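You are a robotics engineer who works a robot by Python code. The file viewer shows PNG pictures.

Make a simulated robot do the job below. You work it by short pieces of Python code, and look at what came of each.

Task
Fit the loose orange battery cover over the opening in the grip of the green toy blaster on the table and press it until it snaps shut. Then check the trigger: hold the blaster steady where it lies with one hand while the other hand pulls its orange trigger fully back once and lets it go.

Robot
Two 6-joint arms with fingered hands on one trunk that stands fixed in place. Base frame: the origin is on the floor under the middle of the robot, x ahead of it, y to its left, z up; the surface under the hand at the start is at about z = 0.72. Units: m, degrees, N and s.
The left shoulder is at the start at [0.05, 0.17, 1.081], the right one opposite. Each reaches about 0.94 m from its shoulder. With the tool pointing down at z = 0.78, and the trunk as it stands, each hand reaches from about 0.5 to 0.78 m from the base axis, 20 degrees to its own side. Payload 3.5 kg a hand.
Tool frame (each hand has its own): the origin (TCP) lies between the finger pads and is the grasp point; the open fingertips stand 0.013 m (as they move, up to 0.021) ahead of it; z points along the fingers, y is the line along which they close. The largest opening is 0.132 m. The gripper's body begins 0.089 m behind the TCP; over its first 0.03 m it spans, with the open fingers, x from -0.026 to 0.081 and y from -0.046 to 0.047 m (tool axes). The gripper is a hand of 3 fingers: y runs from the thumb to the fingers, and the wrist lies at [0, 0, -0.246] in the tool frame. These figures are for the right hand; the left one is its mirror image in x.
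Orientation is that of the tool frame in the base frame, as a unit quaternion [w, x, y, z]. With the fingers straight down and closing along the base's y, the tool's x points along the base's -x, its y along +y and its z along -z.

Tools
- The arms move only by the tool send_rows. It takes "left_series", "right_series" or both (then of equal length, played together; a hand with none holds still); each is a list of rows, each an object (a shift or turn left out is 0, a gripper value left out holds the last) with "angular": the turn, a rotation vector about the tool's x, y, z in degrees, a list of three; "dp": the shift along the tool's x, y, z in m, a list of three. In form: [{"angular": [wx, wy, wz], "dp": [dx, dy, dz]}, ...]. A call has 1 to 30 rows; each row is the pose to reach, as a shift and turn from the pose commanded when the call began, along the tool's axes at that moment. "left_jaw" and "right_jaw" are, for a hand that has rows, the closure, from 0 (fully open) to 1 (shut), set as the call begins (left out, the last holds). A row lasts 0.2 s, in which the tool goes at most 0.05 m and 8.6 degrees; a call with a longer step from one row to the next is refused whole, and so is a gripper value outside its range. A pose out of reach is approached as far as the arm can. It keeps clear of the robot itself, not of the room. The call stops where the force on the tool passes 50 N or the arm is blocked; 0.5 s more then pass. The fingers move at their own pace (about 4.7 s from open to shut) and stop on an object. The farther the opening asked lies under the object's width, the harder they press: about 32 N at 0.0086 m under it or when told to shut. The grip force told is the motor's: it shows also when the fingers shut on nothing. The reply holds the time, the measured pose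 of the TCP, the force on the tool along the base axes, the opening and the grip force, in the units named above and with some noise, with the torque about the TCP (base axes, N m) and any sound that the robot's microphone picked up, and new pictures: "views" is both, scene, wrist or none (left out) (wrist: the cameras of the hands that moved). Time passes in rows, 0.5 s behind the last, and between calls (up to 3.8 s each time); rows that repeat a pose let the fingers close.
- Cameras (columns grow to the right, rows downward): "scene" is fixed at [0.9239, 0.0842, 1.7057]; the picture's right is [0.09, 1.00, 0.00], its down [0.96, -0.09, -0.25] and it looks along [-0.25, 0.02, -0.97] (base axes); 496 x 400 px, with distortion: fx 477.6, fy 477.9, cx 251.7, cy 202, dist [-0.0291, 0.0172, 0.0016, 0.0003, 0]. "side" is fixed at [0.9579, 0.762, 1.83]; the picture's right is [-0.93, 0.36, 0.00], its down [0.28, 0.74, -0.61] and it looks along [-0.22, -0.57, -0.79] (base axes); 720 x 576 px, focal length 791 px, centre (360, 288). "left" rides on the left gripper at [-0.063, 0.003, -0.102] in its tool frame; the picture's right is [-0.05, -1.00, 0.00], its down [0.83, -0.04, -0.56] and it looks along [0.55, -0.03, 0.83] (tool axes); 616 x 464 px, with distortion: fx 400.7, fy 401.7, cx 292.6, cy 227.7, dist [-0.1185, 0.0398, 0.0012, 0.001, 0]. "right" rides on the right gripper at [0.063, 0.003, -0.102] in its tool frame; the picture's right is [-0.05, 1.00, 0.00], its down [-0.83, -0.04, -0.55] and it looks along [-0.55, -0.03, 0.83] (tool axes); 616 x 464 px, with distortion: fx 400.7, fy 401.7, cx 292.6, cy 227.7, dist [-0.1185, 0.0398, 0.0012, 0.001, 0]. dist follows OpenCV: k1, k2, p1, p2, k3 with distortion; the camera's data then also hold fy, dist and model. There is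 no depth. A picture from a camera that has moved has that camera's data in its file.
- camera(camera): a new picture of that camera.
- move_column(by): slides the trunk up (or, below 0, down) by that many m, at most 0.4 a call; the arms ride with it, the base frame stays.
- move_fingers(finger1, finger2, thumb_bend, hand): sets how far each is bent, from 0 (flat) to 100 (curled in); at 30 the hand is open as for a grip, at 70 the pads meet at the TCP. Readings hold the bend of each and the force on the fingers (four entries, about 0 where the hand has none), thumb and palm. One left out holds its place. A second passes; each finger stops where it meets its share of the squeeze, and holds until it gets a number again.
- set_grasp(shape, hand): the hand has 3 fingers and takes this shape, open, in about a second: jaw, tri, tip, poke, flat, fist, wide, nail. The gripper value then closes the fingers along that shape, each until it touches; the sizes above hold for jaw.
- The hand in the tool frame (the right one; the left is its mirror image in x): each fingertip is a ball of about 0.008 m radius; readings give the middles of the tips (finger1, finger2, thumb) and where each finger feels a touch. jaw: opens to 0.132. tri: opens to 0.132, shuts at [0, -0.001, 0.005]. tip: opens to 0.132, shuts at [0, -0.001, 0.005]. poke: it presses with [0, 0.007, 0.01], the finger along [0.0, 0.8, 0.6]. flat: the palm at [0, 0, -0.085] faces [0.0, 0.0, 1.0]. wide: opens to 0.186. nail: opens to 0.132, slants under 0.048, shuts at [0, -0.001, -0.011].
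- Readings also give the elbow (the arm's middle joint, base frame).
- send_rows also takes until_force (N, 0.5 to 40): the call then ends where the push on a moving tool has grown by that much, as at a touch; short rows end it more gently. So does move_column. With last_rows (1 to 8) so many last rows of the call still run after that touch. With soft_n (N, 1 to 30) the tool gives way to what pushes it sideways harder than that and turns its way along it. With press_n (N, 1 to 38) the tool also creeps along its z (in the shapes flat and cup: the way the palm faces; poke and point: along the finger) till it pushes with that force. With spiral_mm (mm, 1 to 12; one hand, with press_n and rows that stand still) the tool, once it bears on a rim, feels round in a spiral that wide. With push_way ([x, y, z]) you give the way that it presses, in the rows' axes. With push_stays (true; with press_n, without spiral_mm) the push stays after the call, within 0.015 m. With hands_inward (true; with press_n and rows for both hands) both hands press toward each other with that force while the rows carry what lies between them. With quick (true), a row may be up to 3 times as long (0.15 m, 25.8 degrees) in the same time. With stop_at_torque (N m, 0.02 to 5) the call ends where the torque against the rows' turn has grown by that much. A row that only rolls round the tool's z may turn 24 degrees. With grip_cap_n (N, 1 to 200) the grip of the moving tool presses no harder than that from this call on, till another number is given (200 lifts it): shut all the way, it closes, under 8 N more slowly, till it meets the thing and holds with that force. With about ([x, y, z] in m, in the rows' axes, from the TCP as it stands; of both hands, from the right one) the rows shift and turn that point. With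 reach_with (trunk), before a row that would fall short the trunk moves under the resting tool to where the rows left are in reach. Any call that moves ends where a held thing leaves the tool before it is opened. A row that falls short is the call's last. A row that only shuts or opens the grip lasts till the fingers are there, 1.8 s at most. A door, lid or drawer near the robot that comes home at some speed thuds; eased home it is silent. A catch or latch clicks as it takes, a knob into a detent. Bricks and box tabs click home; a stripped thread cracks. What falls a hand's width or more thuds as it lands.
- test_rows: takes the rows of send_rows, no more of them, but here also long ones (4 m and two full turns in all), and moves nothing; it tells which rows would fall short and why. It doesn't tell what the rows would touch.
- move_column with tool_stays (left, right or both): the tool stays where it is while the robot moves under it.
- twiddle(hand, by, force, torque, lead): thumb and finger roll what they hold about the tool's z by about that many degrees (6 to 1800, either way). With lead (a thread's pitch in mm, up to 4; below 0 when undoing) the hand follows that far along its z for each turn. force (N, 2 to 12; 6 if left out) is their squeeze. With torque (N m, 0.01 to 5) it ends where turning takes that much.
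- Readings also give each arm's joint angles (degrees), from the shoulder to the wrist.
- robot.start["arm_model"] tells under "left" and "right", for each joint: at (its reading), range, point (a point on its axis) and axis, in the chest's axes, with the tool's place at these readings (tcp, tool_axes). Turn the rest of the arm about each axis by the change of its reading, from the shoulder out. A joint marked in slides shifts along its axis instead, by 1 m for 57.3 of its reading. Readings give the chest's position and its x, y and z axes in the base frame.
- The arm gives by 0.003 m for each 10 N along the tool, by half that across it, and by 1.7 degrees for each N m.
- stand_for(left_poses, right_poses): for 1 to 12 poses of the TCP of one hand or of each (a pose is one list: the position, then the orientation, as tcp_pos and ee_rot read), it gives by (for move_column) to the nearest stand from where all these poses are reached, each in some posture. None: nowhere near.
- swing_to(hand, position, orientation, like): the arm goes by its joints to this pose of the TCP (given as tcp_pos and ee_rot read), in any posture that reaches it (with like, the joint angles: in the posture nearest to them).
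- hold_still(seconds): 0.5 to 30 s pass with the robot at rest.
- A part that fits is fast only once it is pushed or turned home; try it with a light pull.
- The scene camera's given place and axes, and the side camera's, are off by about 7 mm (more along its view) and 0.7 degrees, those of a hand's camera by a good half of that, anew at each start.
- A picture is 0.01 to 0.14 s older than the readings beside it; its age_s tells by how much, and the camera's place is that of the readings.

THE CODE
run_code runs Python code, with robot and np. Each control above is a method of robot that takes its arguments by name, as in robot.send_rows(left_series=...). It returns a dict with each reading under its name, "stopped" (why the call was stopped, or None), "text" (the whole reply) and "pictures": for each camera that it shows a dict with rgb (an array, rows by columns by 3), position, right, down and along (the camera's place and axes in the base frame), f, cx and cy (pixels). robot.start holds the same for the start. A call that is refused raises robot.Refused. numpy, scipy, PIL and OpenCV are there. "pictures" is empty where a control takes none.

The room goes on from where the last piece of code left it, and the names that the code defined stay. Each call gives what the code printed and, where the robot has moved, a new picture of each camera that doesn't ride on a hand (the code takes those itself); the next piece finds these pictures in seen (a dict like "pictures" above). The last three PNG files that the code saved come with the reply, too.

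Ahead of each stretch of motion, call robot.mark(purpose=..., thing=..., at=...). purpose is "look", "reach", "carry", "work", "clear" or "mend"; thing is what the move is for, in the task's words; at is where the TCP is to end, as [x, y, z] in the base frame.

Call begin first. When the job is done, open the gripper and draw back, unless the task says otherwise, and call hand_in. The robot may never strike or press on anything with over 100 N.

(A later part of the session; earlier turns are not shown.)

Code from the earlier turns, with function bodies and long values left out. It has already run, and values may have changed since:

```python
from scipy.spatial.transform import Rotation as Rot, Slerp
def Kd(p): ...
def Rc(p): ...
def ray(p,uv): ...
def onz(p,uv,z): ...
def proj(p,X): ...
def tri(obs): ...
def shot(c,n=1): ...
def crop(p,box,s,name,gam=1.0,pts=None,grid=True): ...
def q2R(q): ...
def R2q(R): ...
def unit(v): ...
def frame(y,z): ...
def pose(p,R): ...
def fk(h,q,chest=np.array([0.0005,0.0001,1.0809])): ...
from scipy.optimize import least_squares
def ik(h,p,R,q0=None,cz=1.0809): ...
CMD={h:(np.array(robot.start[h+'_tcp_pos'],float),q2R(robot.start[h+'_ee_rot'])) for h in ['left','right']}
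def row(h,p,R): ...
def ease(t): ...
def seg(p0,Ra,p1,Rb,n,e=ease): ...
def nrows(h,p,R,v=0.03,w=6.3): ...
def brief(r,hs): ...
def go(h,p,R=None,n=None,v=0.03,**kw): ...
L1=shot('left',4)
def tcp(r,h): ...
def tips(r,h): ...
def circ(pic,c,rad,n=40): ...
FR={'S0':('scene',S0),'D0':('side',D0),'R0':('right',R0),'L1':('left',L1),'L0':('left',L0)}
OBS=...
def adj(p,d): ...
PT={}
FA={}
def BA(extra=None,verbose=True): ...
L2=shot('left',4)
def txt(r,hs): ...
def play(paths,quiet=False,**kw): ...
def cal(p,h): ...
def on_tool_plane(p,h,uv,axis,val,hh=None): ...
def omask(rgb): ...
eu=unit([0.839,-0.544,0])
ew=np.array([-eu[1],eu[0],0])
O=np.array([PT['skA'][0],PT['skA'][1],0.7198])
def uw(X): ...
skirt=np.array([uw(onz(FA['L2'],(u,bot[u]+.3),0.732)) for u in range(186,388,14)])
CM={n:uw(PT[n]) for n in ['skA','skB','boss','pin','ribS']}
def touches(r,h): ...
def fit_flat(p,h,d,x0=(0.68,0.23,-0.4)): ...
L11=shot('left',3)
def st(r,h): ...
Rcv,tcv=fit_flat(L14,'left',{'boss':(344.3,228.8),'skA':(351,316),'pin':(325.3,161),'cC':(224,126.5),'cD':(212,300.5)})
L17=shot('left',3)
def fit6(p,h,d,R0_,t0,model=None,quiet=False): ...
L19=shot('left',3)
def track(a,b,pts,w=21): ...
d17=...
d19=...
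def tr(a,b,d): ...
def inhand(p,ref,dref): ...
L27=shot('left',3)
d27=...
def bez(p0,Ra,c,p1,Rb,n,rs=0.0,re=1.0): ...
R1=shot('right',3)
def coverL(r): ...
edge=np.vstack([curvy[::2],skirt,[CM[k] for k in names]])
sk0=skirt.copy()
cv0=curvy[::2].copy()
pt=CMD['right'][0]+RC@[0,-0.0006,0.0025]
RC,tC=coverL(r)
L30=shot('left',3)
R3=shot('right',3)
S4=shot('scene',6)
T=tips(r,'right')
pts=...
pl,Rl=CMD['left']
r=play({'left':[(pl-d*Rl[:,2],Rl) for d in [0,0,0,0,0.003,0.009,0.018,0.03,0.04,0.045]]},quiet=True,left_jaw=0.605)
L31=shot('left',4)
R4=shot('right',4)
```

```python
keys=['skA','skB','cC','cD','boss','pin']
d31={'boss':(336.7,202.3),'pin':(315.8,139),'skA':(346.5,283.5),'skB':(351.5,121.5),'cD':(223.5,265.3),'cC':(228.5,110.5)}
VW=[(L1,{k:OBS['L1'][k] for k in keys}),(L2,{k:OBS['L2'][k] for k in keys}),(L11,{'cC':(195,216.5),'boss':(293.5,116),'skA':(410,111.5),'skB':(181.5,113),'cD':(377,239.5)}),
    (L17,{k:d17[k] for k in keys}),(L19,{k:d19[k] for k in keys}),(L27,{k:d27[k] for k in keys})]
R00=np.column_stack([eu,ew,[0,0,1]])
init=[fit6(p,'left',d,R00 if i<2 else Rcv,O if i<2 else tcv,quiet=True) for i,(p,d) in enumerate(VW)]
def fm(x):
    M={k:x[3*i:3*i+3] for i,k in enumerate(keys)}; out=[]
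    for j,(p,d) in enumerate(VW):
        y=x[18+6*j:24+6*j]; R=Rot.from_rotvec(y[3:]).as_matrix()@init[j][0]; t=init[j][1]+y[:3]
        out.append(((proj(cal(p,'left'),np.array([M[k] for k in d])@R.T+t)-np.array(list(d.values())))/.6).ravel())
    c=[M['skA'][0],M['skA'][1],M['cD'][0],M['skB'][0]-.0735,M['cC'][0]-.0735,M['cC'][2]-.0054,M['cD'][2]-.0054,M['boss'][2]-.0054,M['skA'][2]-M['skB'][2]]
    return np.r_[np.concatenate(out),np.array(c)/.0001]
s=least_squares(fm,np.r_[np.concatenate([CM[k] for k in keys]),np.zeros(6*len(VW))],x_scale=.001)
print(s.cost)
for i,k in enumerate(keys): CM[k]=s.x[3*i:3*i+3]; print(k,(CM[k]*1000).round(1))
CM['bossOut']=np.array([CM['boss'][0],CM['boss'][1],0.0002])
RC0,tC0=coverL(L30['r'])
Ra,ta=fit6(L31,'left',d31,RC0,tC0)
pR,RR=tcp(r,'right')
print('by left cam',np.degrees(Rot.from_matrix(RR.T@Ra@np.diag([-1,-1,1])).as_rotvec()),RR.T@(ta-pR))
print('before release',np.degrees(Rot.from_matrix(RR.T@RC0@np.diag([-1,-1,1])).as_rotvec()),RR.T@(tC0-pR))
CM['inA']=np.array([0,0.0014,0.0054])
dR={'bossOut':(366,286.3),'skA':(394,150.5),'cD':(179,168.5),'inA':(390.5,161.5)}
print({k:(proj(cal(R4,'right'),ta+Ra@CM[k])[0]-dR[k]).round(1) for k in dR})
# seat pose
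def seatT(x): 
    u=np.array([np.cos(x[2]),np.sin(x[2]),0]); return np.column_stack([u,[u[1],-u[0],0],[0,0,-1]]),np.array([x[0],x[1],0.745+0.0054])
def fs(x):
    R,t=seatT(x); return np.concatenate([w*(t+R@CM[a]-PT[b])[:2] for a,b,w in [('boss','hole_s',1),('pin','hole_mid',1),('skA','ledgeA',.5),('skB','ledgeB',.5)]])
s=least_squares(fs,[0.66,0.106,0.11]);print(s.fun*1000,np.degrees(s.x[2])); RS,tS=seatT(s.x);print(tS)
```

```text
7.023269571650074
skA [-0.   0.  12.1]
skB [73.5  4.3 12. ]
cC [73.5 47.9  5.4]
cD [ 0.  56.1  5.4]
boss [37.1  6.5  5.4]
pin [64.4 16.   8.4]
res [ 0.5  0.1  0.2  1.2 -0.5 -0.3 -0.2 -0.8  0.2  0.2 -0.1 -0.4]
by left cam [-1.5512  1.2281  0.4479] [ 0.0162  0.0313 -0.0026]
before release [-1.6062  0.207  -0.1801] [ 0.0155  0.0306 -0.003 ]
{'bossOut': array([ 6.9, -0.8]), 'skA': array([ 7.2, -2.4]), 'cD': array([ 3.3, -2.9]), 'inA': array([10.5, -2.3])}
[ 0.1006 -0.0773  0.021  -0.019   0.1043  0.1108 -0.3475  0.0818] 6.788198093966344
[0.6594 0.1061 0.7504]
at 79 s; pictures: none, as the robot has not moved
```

```python
CR_R=Rot.from_rotvec(np.radians([-1.55,1.0,0.3])).as_matrix()@np.diag([-1,-1,1]); CR_t=np.array([0.016,0.0292,-0.0018])
def right_for(RCv,tCv): 
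    R=RCv@CR_R.T; return tCv-R@CR_t,R
pPut,RPut=right_for(RS,tS); pHov=pPut+[0,0,0.035]
zl=unit([0.2,-0.75,-0.63]); RLv=frame([0,0.6,-0.8],zl); pLv=np.array([0.705,0.10,0.748])-0.135*zl+0.02*RLv[:,0]*0
CMD['left']=tcp(r,'left');CMD['right']=tcp(r,'right')
print(pPut,ik('right',pPut,RPut),pLv,ik('left',pLv,RLv,r['left_joint angles']))
n=22
PR=bez(*CMD['right'],[0.655,0.10,0.84],pHov,RPut,n,0,0.9)
PL=bez(*CMD['left'],[0.66,0.23,0.85],pLv,RLv,n,0.2)
print(robot.test_rows(left_series=[row('left',*x) for x in PL],right_series=[row('right',*x) for x in PR])['text'])
def virt(p,h,pos,R):
    A=cal(p,h); p0,R0=tcp(p['r'],h); Q=R@R0.T; q=dict(A); q['position']=pos+Q@(A['position']-p0)
    for k in ['right','down','along']: q[k]=Q@A[k]
    return q
print(proj(virt(L31,'left',pLv,RLv),[PT[k] for k in ['ledgeA','ledgeB','hole_top','hole_g2','o1']]))
```

```text
[0.6789 0.079  0.7497] [-22.3  82.7   0.   14.9  -1.8 -82.2 -74.6] [0.678  0.2013 0.8331] [ 20.5  81.4  -0.   11.7  50.6 -88.9  70.9]
every row is in reach
left fingertips at the last pose, as now bent (base frame): [[0.687, 0.23, 0.813], [0.664, 0.225, 0.811], [0.676, 0.185, 0.866]]
right fingertips at the last pose, as now bent (base frame): [[0.663, 0.115, 0.78], [0.687, 0.117, 0.78], [0.684, 0.045, 0.783]]
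[[268.0314 166.3648]
 [268.931   37.8306]
 [306.9327   2.1731]
 [375.5694 -29.7421]
 [316.7164 146.7503]]
at 79 s; pictures: scene, side
```

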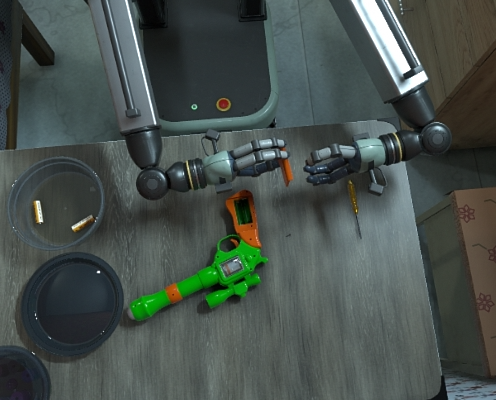

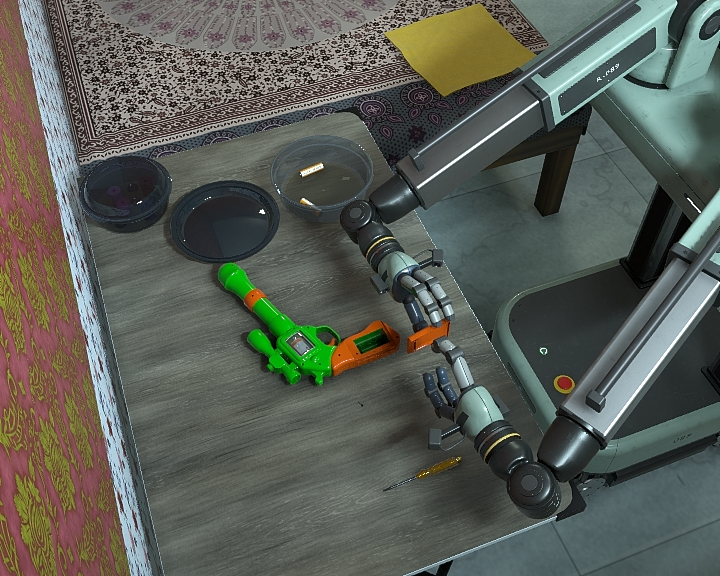

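```python
pLv=pLv+[0.012,0.008,0]
PL=bez(*CMD['left'],[0.665,0.225,0.85],pLv,RLv,n,0.2)
robot.mark(purpose='carry',thing='orange battery cover',at=[float(x) for x in pPut])
r=play({'left':PL,'right':PR},quiet=True); st(r,'right')
L32=shot('left',4);L32['r']=r
R5=shot('right',4);R5['r']=r
def coverR(r):
    p,R=tcp(r,'right'); return R@CR_R,p+R@CR_t
RC,tC=coverR(r)
feat=['hole_butt','hole_mid','hole_s','hole_top','hole_g','hole_g2','o1','o2','o3','o4','ledgeA','ledgeB']
allp=np.vstack([np.array([CM[k] for k in ['skA','skB','cC','cD','bossOut']])@RC.T+tC,[PT[k] for k in feat]])
crop(L32,(0,0,616,464),2,'a.png',.7,proj(cal(L32,'left'),allp))
crop(R5,(0,0,616,464),2,'b.png',.7,proj(cal(R5,'right'),allp))
```

```text
left err [-0.0001 -0.0017 -0.0004] [-0.28  0.14  0.1 ]
right err [0.0012 0.0029 0.0011] [ 0.13 -0.28 -0.09]
t 83.5 pos [0.6801, 0.0819, 0.7858] F [-0.2, -0.3, 0.3] gap 0.0545 gf 3.1 ff [1.5, 1.3, 0.0, 0.1, 2.7, 0.0] 
  tips [[0.0126, 0.0357, 0.0049], [-0.0115, 0.0347, 0.0066], [-0.0012, -0.0351, 0.0044]] 
  touch [[0.0115, 0.0289, 0.0047], [-0.0109, 0.0285, 0.0062], [0.0029, -0.0282, 0.0047]] None []
at 84 s; pictures: scene, side, a.png, b.png
```

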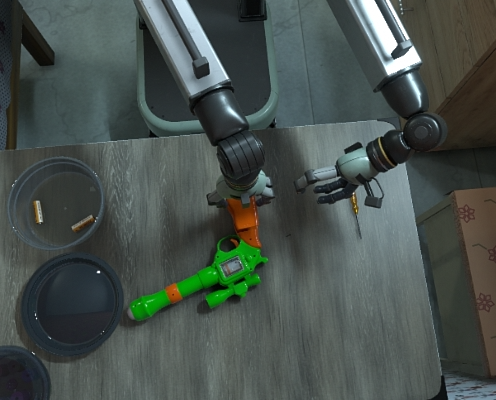

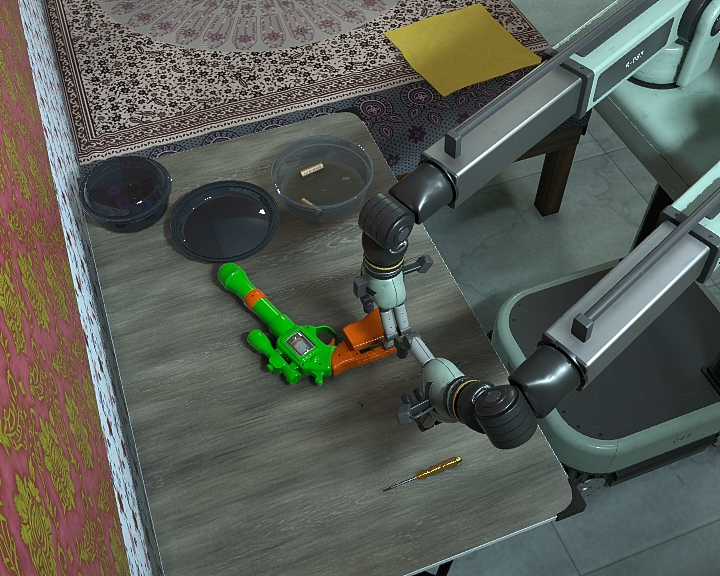

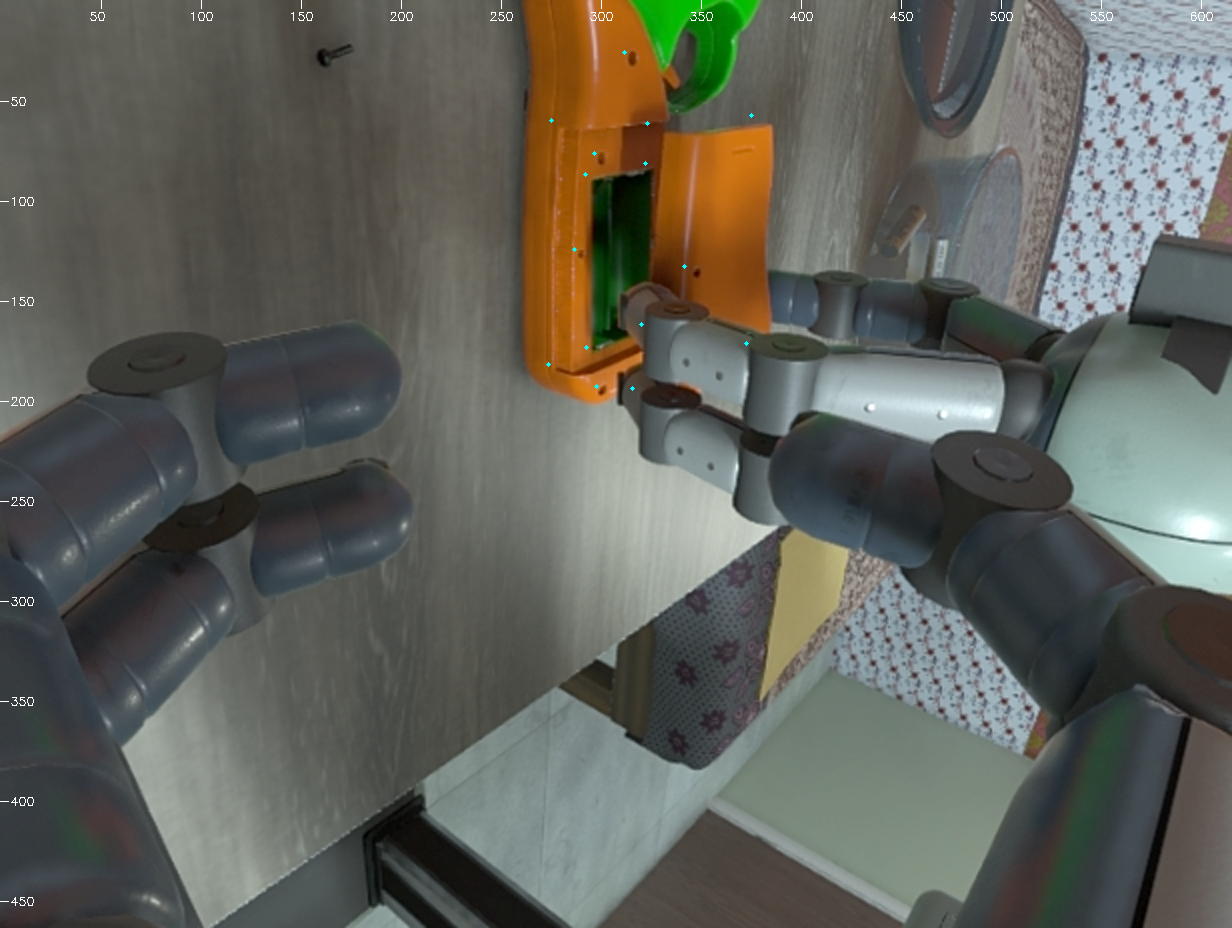

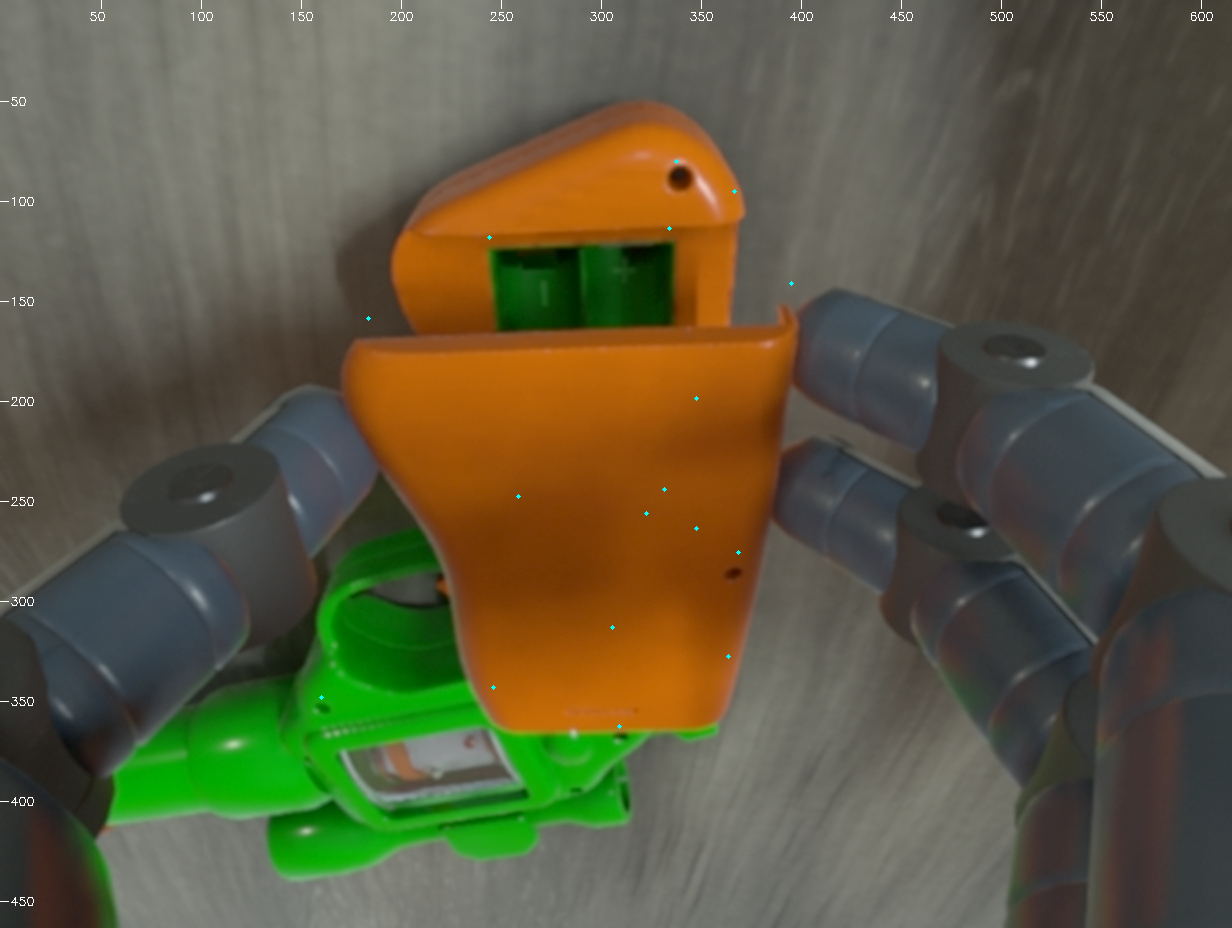

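```python
crop(L32,(250,15,400,210),6,'a.png',.7)
crop(R5,(160,45,410,200),5,'b.png',.7)
crop(R5,(145,260,395,400),5,'c.png',.7)
for nm,p,h in [('R4',R4,'right'),('R5',R5,'right'),('R1',R1,'right'),('L31',L31,'left'),('L32',L32,'left'),('L27',L27,'left')]:
    pp,R=tcp(p['r'],h); print(nm,R.T@(p['position']-pp),R.T@p['along'])
```

```text
R4 [ 0.0633  0.0043 -0.1   ] [-0.5538 -0.0283  0.8322]
R5 [ 0.0631  0.0024 -0.1033] [-0.555  -0.0253  0.8315]
R1 [ 0.0642  0.001  -0.1006] [-0.5538 -0.0284  0.8322]
L31 [-0.0612  0.0023 -0.1007] [ 0.5537 -0.029   0.8322]
L32 [-0.0617  0.0019 -0.1018] [ 0.5557 -0.0261  0.831 ]
L27 [-0.0629  0.0031 -0.1023] [ 0.5533 -0.0295  0.8324]
at 84 s; pictures: a.png, b.png, c.png
```

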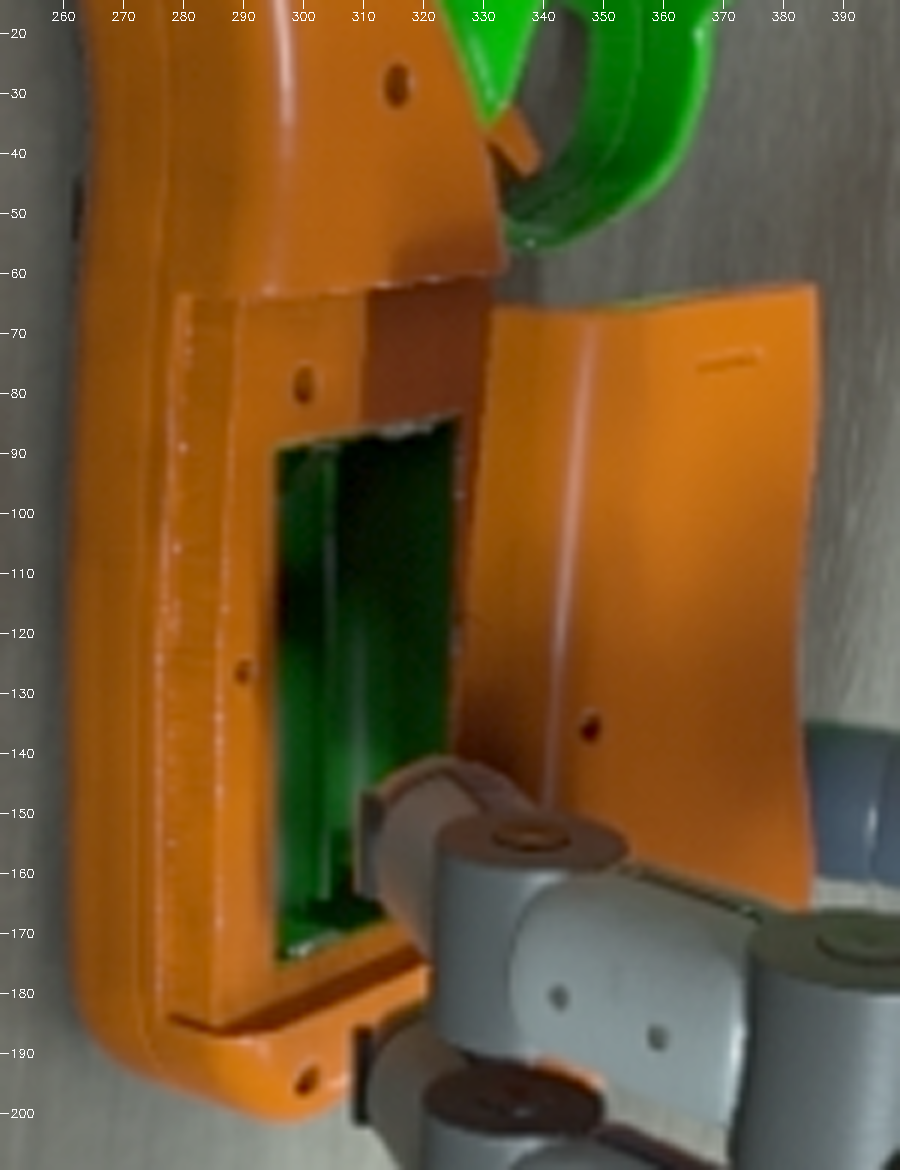

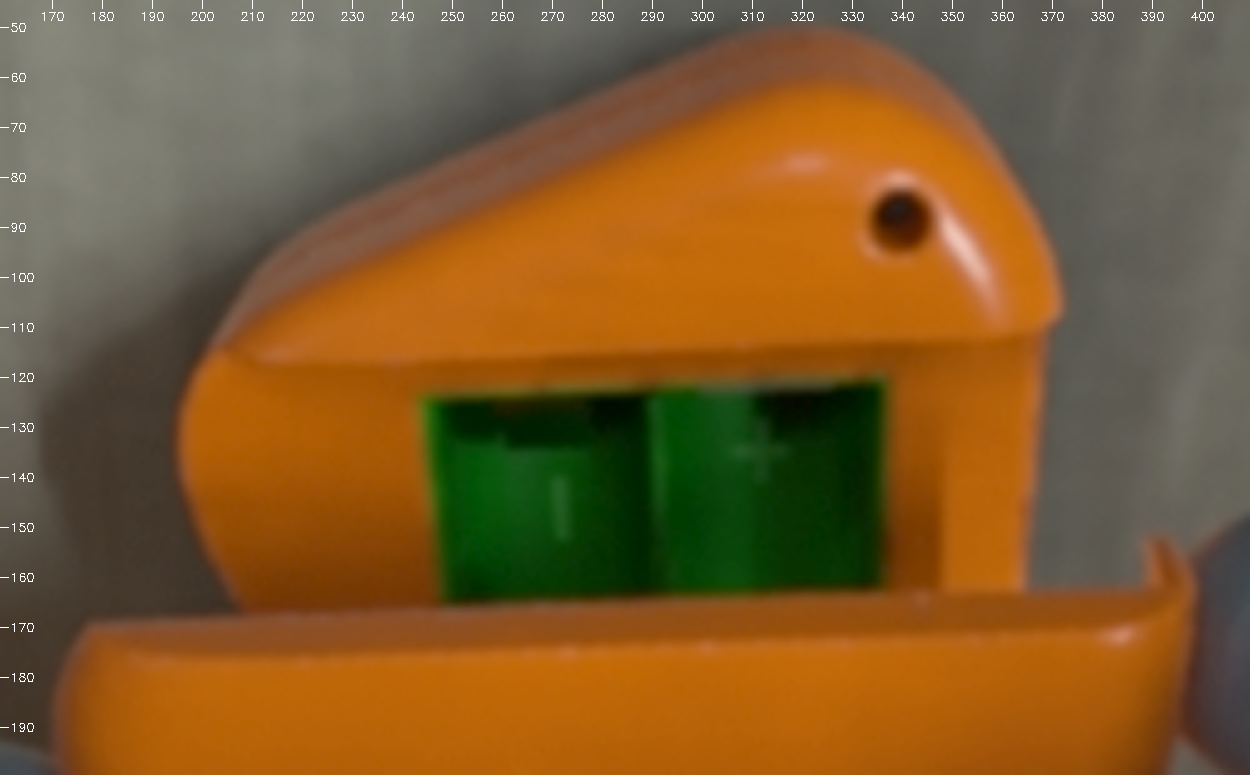

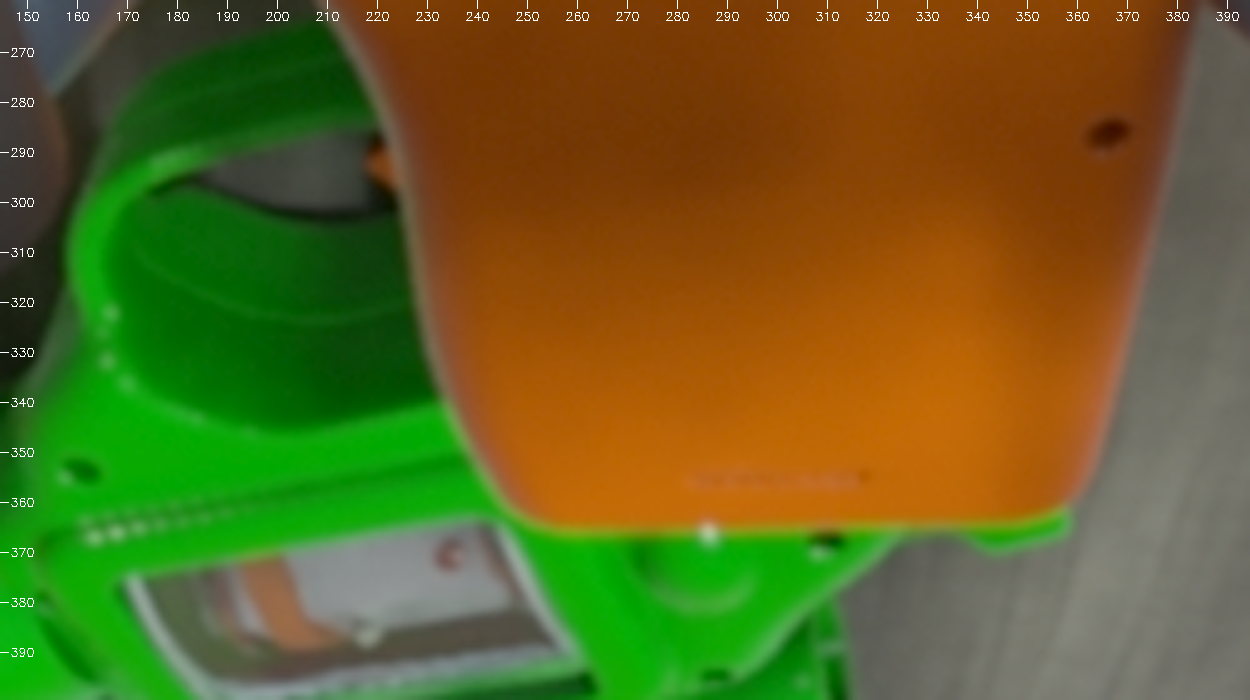

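```python
FR['L32']=('left',L32);FR['R5']=('right',R5)
OBS['L32']={'hole_top':(315.6,28.8),'hole_mid':(300.2,78.7),'hole_s':(289.8,126.5),'hole_butt':(300.5,194.6),'o3':(295.3,89.0),'o2':(295.4,175.3),'o4':(325.8,83.8),'screwhead':(161.5,27.8),'ledgeB':(278.6,63.6),'ledgeA':(277,183.6),'trig':(338.6,42.5)}
OBS['R5']={'hole_butt':(339.5,88.3),'o1':(243.8,123.8),'o2':(337,120.3),'hole_g2':(160.3,353.8),'hole_g':(309.5,368)}
OBS['S0']['trig']=(230.2,239.1);OBS['D0']['trig']=(333.6,337.3);OBS['L1']['trig']=(453.5,321.5);OBS['R0']['trig']=(478,143.5)
BA()
def cover_fit(views,R0_,t0,prior=None):
    # views: (pic_calibrated, seat_obs, cover_obs, cover_edge_obs)
    def un(x):
        return Rot.from_rotvec(x[3:6]).as_matrix()@R0_,t0+x[:3],[adj(v[0],x[6+6*i:12+6*i]) for i,v in enumerate(views)]
    def f(x):
        R,t,A=un(x); out=[x[3:6]/np.radians([.7,.7,2]),x[:3]/.005]
        for i,v in enumerate(views):
            out.append(x[6+6*i:12+6*i]/np.array([.001]*3+[.002]*3))
            if v[1]: out.append(((proj(A[i],[PT[k] for k in v[1]])-np.array(list(v[1].values())))/.6).ravel())
            out.append(((proj(A[i],np.array([CM[k] for k in v[2]])@R.T+t)-np.array(list(v[2].values())))/.8).ravel())
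        return np.concatenate(out)
    s=least_squares(f,np.zeros(6+6*len(views)),x_scale=.001,loss='soft_l1',f_scale=2)
    R,t,A=un(s.x)
    for i,v in enumerate(views): print({k:(proj(A[i],t+R@CM[k])[0]-v[2][k]).round(1).tolist() for k in v[2]},{k:(proj(A[i],PT[k])[0]-v[1][k]).round(1).tolist() for k in v[1]})
    print('rot vs seat (u,w,h)',np.degrees(Rot.from_matrix(RS.T@R).as_rotvec()).round(2))
    for k in ['skA','skB','pin','cD']: print(k,(RS.T@(t+R@CM[k]-tS-RS@CM[k])*1000).round(1))
    return R,t,A
zs=np.mean([PT[k][2] for k in ['o1','o2','o3','o4','hole_mid','hole_s']])
s=least_squares(fs,[0.66,0.106,0.11]);print(s.fun*1000,np.degrees(s.x[2]),zs); RS,tS=seatT(s.x);tS[2]=zs+0.0054;print(tS)
CM['mark']=np.array([0.068,0.026,-0.0002])
dR={'bossOut':(366.1,286.1),'skA':(393.8,151.5),'cD':(177.5,169.3),'inA':(389.8,162.3)}
dL={'bossOut':(347.8,135.8),'skB':(331.3,65.4)}
RC,tC,A=cover_fit([(FA['L32'],{k:v for k,v in OBS['L32'].items()},dL),(FA['R5'],OBS['R5'],dR)],*coverR(r))
print(RC.T@(tri([(A[0],(371,74.2)),(A[1],(300.3,355.3))])[0]-tC))
```

```text
cost 46.7888890678546 264
scene [-0.0024  0.0002 -0.0164] [-0.0481 -0.02   -0.3945]
side [-0.001  -0.0013 -0.0054] [ 0.0405 -0.5139  0.1907]
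left [ 0.0008 -0.0005 -0.0022] [-0.0816 -0.1651 -0.0704]
right [ 0.0012 -0.0029  0.0131] [0.1576 0.2081 0.192 ]
boss [0.7151 0.2187 0.7273] {'L1': [-0.1, -0.0], 'L2': [0.0, 0.0]}
cC [0.7681 0.2325 0.7257] {'L1': [0.0, -0.0], 'L2': [-0.0, 0.0]}
cD [0.7109 0.28   0.7278] {'L1': [-0.1, -0.1], 'L2': [0.1, 0.1]}
hole_butt [0.6524 0.095  0.7515] {'S0': [0.1, 0.2], 'D0': [0.1, 0.1], 'R0': [0.1, 0.3], 'L1': [0.3, 0.1], 'L32': [0.3, -0.1], 'R5': [0.1, -0.4]}
hole_g [0.7892 0.0988 0.7527] {'S0': [-0.2, -0.0], 'D0': [-0.0, -0.0], 'R0': [-0.1, 0.0], 'R5': [0.2, -0.0]}
hole_g2 [0.7844 0.0246 0.7537] {'S0': [0.0, -0.1], 'D0': [-0.1, 0.0], 'R0': [0.1, -0.0], 'R5': [-0.0, -0.0]}
hole_mid [0.7251 0.0985 0.747 ] {'S0': [-0.1, -0.2], 'D0': [-0.1, -0.0], 'R0': [0.1, -0.1], 'L1': [0.3, 0.0], 'L2': [-0.1, 0.1], 'L32': [-0.3, -0.1]}
hole_s [0.6968 0.1048 0.7467] {'S0': [-0.1, 0.1], 'D0': [0.1, 0.1], 'R0': [-0.0, -0.0], 'L1': [0.2, -0.0], 'L2': [-0.1, 0.1], 'L32': [0.1, -0.0]}
hole_top [0.7539 0.094  0.7524] {'S0': [0.0, -0.2], 'D0': [0.2, -0.0], 'R0': [-0.1, -0.2], 'L1': [0.3, 0.2], 'L32': [-0.2, -0.3]}
ledgeA [0.6593 0.1067 0.7403] {'L1': [0.2, -0.0], 'L2': [0.1, 0.1], 'L32': [-0.1, 0.2]}
ledgeB [0.7333 0.1106 0.7402] {'L1': [-0.5, 0.2], 'L2': [-0.2, -0.1], 'L32': [0.2, -0.7]}
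o1 [0.668  0.0653 0.7467] {'S0': [-0.4, 0.2], 'D0': [0.0, -0.3], 'R0': [-0.0, -0.1], 'L1': [-0.2, -0.2], 'R5': [0.2, 0.1]}
o2 [0.6644 0.096  0.7467] {'S0': [0.2, -0.1], 'D0': [0.4, 0.2], 'R0': [0.2, 0.5], 'L1': [-0.0, -0.1], 'L32': [0.1, 0.2], 'R5': [-0.4, 0.1]}
o3 [0.7189 0.1016 0.7466] {'S0': [0.3, 0.3], 'D0': [-0.3, 0.0], 'R0': [-0.3, 0.5], 'L1': [-0.2, 0.1], 'L2': [-0.5, 0.1], 'L32': [0.1, 0.2]}
o4 [0.7224 0.0718 0.7473] {'S0': [-0.1, 0.4], 'D0': [-0.1, -0.2], 'R0': [0.2, -0.0], 'L1': [0.2, 0.1], 'L2': [-0.3, 0.1], 'L32': [-0.4, -0.0]}
pin [0.7429 0.2113 0.7297] {'L1': [-0.2, -0.0], 'L2': [0.1, -0.0]}
ribS [0.7329 0.2038 0.7268] {'L1': [0.1, 0.0], 'L2': [-0.0, -0.0]}
screwhead [0.7465 0.1785 0.7239] {'S0': [-0.1, -0.0], 'D0': [0.1, -0.2], 'R0': [-0.0, -0.0], 'L1': [0.1, -0.3], 'L2': [0.1, 0.2], 'L32': [-0.3, -0.0]}
seatA [0.6591 0.1048 0.7465] {'L1': [-0.4, -0.1], 'L2': [0.3, 0.0]}
seatB [0.7325 0.1084 0.7464] {'L1': [-0.2, 0.0], 'L2': [0.1, -0.0]}
skA [0.6805 0.2332 0.7337] {'S0': [0.2, -0.3], 'D0': [-0.2, 0.3], 'L1': [-0.2, 0.4], 'L2': [0.2, -0.1]}
skB [0.7445 0.1972 0.7338] {'S0': [0.1, -0.1], 'D0': [0.2, -0.3], 'L1': [-0.1, 0.1], 'L2': [0.2, -0.3]}
trig [0.7493 0.0529 0.7423] {'S0': [-0.1, -0.1], 'D0': [-0.3, 0.3], 'R0': [0.1, -1.0], 'L1': [0.3, 0.0], 'L32': [0.2, 0.1]}
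L1 [[4.5, -0.9], [3.3, -1.0], [-2.7, -2.2]]
L0 [[1.8, -0.4], [2.8, 0.1], [-2.5, -1.6]]
R0 [[-1.1, 0.5], [-1.1, 3.1], [-1.0, 3.0]]
[ 0.0842 -0.0754  0.0252 -0.0805  0.0084  0.1143 -0.2271  0.1976] 6.510791545505634 0.7468285609709794
[0.6593 0.107  0.7522]
{'bossOut': [0.7, -0.5], 'skB': [-0.7, -0.9]} {'hole_top': [-0.1, -0.1], 'hole_mid': [-0.2, 0.1], 'hole_s': [0.1, 0.1], 'hole_butt': [0.3, -0.1], 'o3': [0.1, 0.3], 'o2': [0.0, 0.2], 'o4': [-0.4, 0.1], 'screwhead': [-0.1, 0.2], 'ledgeB': [0.3, -0.6], 'ledgeA': [-0.1, 0.2], 'trig': [0.3, 0.3]}
{'bossOut': [-0.0, 0.6], 'skA': [-1.2, -0.6], 'cD': [-0.3, -0.1], 'inA': [2.1, -0.4]} {'hole_butt': [0.0, -0.0], 'o1': [0.3, 0.3], 'o2': [-0.4, 0.3], 'hole_g2': [0.0, -0.2], 'hole_g': [0.1, -0.1]}
rot vs seat (u,w,h) [ 0.57  0.53 -0.3 ]
skA [  1.5  -1.  -37. ]
skB [  1.5  -1.3 -37.7]
pin [  1.6  -1.3 -37.5]
cD [  1.8  -0.9 -36.5]
[ 0.0676  0.0268 -0.0001]
at 84 s; pictures: none, as the robot has not moved
```

```python
def move_cover(RC,tC,off,n,r,rot=True,**kw):
    CMD['right']=tcp(r,'right'); p,R=CMD['right']
    c=np.array([0.037,0.025,0.005])
    Q=RS@RC.T if rot else np.eye(3)
    p2=tS+RS@(c+np.array(off))+Q@(p-(tC+RC@c))
    print('move',(p2-p)*1000)
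    r=go('right',p2,Q@R,n=n,quiet=True,**kw); st(r,'right'); return r
r=move_cover(RC,tC,[0,-0.0003,-0.0102],7,r)
L33=shot('left',4);L33['r']=r
R6=shot('right',4);R6['r']=r
crop(L33,(250,15,400,210),6,'a.png',.7)
crop(R6,(160,75,420,230),5,'b.png',.7)
crop(R6,(120,260,395,450),4,'c.png',.7)
```

```text
move [ -1.4993  -0.8322 -26.6884]
right err [ 0.0001 -0.0003  0.0003] [ 0.39 -0.47  0.41]
t 85.3 pos [0.6787, 0.0808, 0.7594] F [0.8, -0.2, -0.3] gap 0.0545 gf 2.7 ff [1.5, 1.3, 0.0, 0.0, 2.7, 0.0] 
  tips [[0.0126, 0.0357, 0.0049], [-0.0115, 0.0347, 0.0066], [-0.0012, -0.0351, 0.0044]] 
  touch [[0.0113, 0.0286, 0.0053], [-0.0107, 0.0278, 0.006], [0.0023, -0.0299, 0.005]] None []
at 85 s; pictures: scene, side, a.png, b.png, c.png
```

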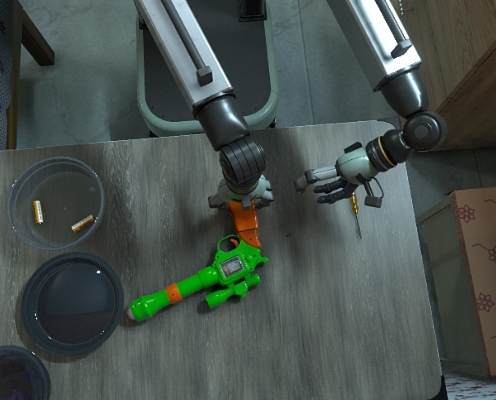

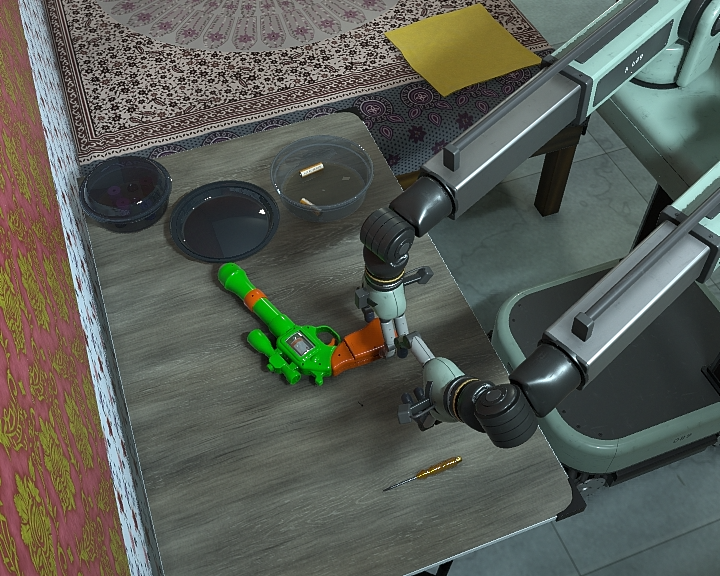

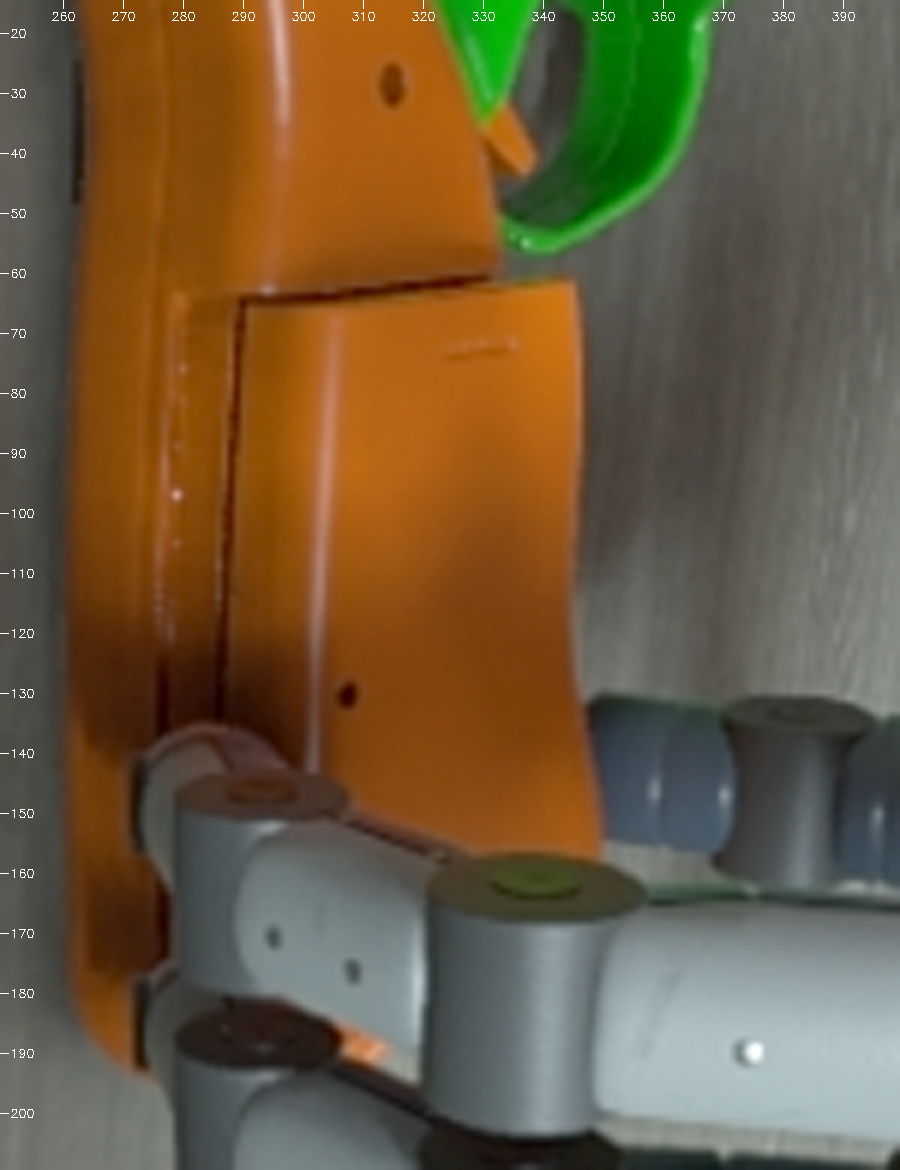

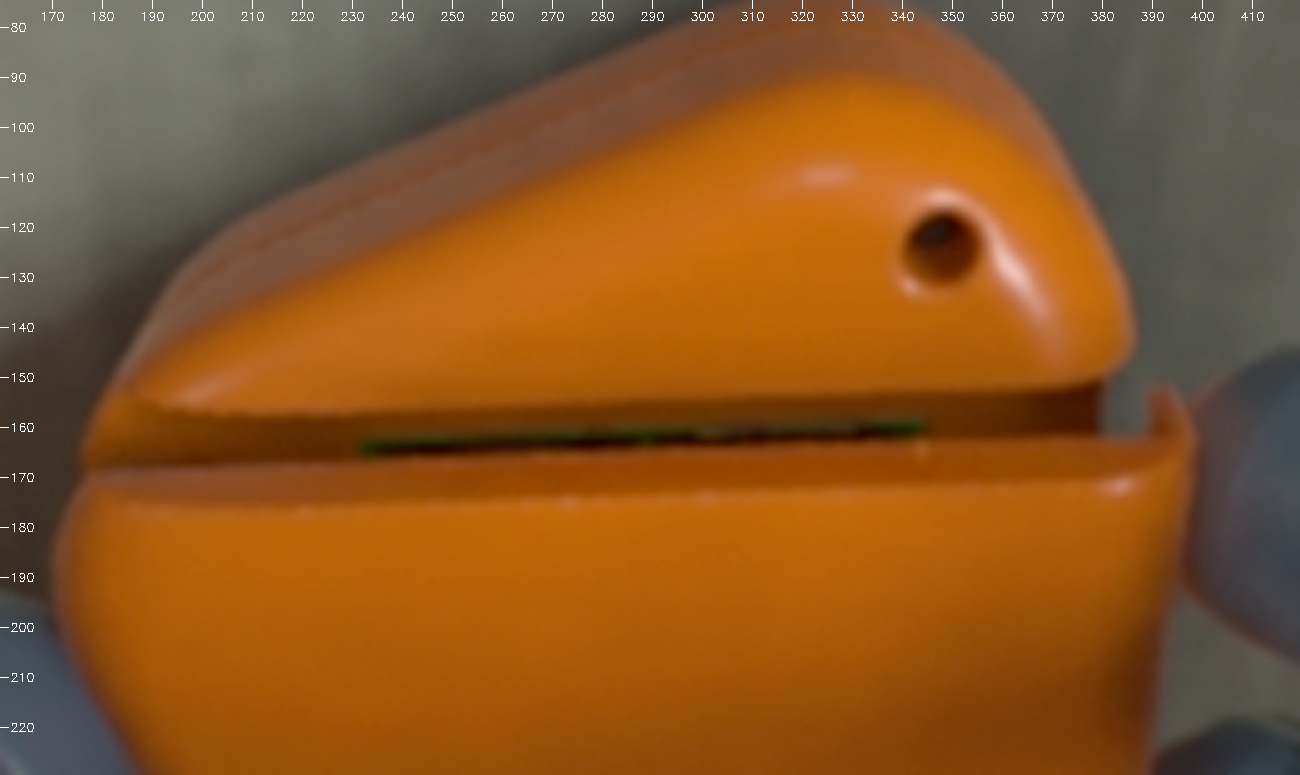

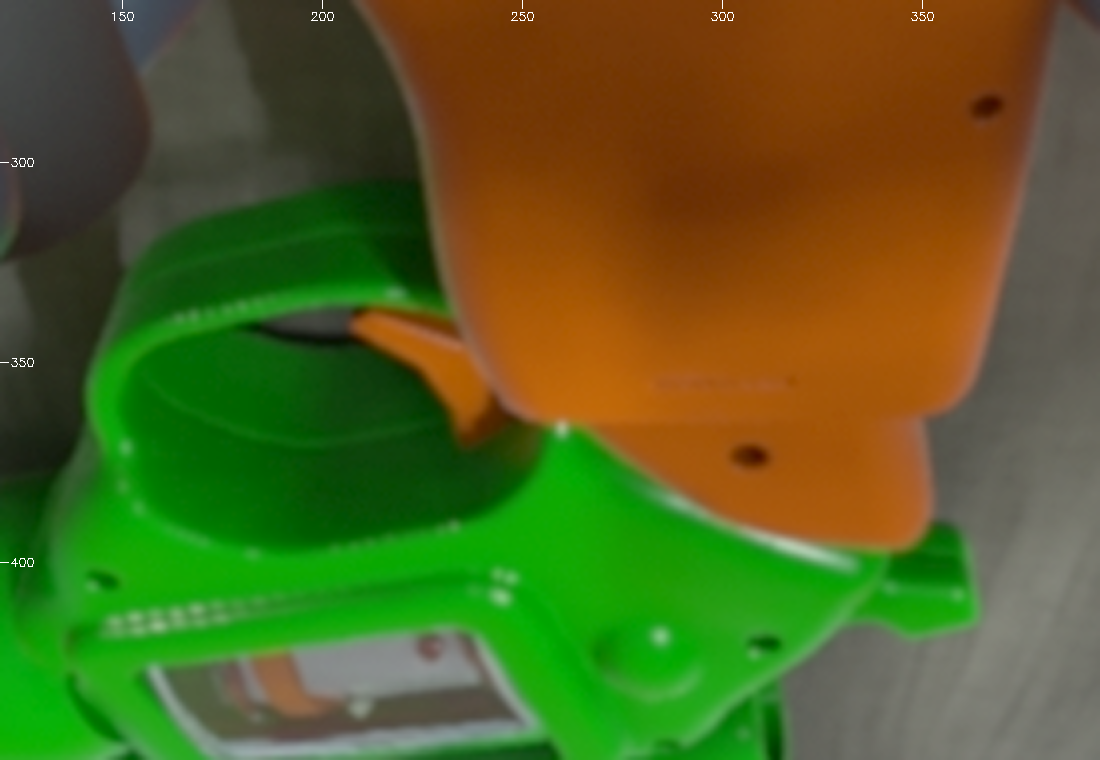

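```python
CM['mark']=np.array([0.0676,0.0268,-0.0001]); CM['inA']=np.array([0,0.0019,0.0054])
def blob(p,uv,rad=5):
    a=p['rgb'].astype(float).sum(2); u,v=uv
    for it in range(3):
        ui,vi=int(round(u)),int(round(v)); w=a[vi-rad:vi+rad+1,ui-rad:ui+rad+1]
        bg=np.median(np.r_[w[0],w[-1],w[:,0],w[:,-1]]); d=np.clip(bg-w-0.25*(bg-w.min()),0,0.35*(bg-w.min()))
        Y,X=np.mgrid[-rad:rad+1,-rad:rad+1]; u=ui+(d*X).sum()/d.sum(); v=vi+(d*Y).sum()/d.sum()
    return (round(u,2),round(v,2))
dR={'bossOut':blob(R6,(366,286),7),'skA':(393.8,151.3),'cD':(177.3,168.8),'inA':(389.8,161.8),'mark':(300.3,355.2)}
dL={'bossOut':blob(L33,(307.3,130)),'skB':(290.3,64.8),'mark':(330,72.3)}
sh=np.array(blob(L33,(315,28.6),6))-blob(L32,(315.6,28.8),6); print(sh)
sL={k:np.array(v)+sh for k,v in OBS['L32'].items()}
sR={'hole_butt':(348,123.8),'o1':(231,162.2),'o2':(344.8,158.5),'hole_g2':(145,405),'hole_g':(310.3,420.7),'hole_top':(306.8,373.5)}
RC,tC,A=cover_fit([(FA['L32'],sL,dL),(cal(R6,'right'),sR,dR)],*coverR(r))
```

```text
[-0.78 -0.1 ]
{'bossOut': [1.0, -1.2], 'skB': [-0.9, -0.7], 'mark': [-0.5, 0.7]} {'hole_top': [-0.2, -0.1], 'hole_mid': [-0.2, 0.1], 'hole_s': [0.1, 0.1], 'hole_butt': [0.4, -0.1], 'o3': [0.1, 0.3], 'o2': [0.1, 0.2], 'o4': [-0.3, 0.1], 'screwhead': [-0.2, 0.1], 'ledgeB': [0.3, -0.6], 'ledgeA': [-0.1, 0.2], 'trig': [0.3, 0.3]}
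{'bossOut': [-0.1, 0.7], 'skA': [-0.6, -0.7], 'cD': [-0.2, -0.2], 'inA': [0.8, -0.2], 'mark': [0.0, 0.3]} {'hole_butt': [-0.1, -0.7], 'o1': [1.5, 0.4], 'o2': [-1.1, 0.7], 'hole_g2': [-0.3, -0.4], 'hole_g': [0.2, 0.3], 'hole_top': [0.2, -0.0]}
rot vs seat (u,w,h) [-0.04  0.47 -0.15]
skA [ 0.3 -1.2 -9.5]
skB [  0.3  -1.4 -10.1]
pin [  0.3  -1.4 -10.1]
cD [ 0.4 -1.2 -9.6]
at 85 s; pictures: none, as the robot has not moved
```

```python
r=move_cover(RC,tC,[0,-0.0002,-0.005],4,r)
L34=shot('left',4);L34['r']=r
R7=shot('right',4);R7['r']=r
crop(L34,(250,15,400,210),6,'a.png',.7)
crop(R7,(160,75,420,230),5,'b.png',.7)
crop(R7,(120,260,395,450),4,'c.png',.7)
```

```text
move [-0.161  -1.1155 -4.6811]
right err [-0.0007 -0.001   0.0012] [-0.02  0.21  0.02]
t 86.2 pos [0.6778, 0.0787, 0.7559] F [-0.8, -0.4, 0.0] gap 0.0545 gf 2.8 ff [1.6, 1.3, 0.0, 0.0, 2.6, 0.1] 
  tips [[0.0126, 0.0357, 0.0049], [-0.0115, 0.0347, 0.0066], [-0.0012, -0.0351, 0.0044]] 
  touch [[0.0115, 0.0291, 0.0042], [-0.0117, 0.0286, 0.006], [0.002, -0.0296, 0.0054]] None []
at 86 s; pictures: scene, side, a.png, b.png, c.png
```

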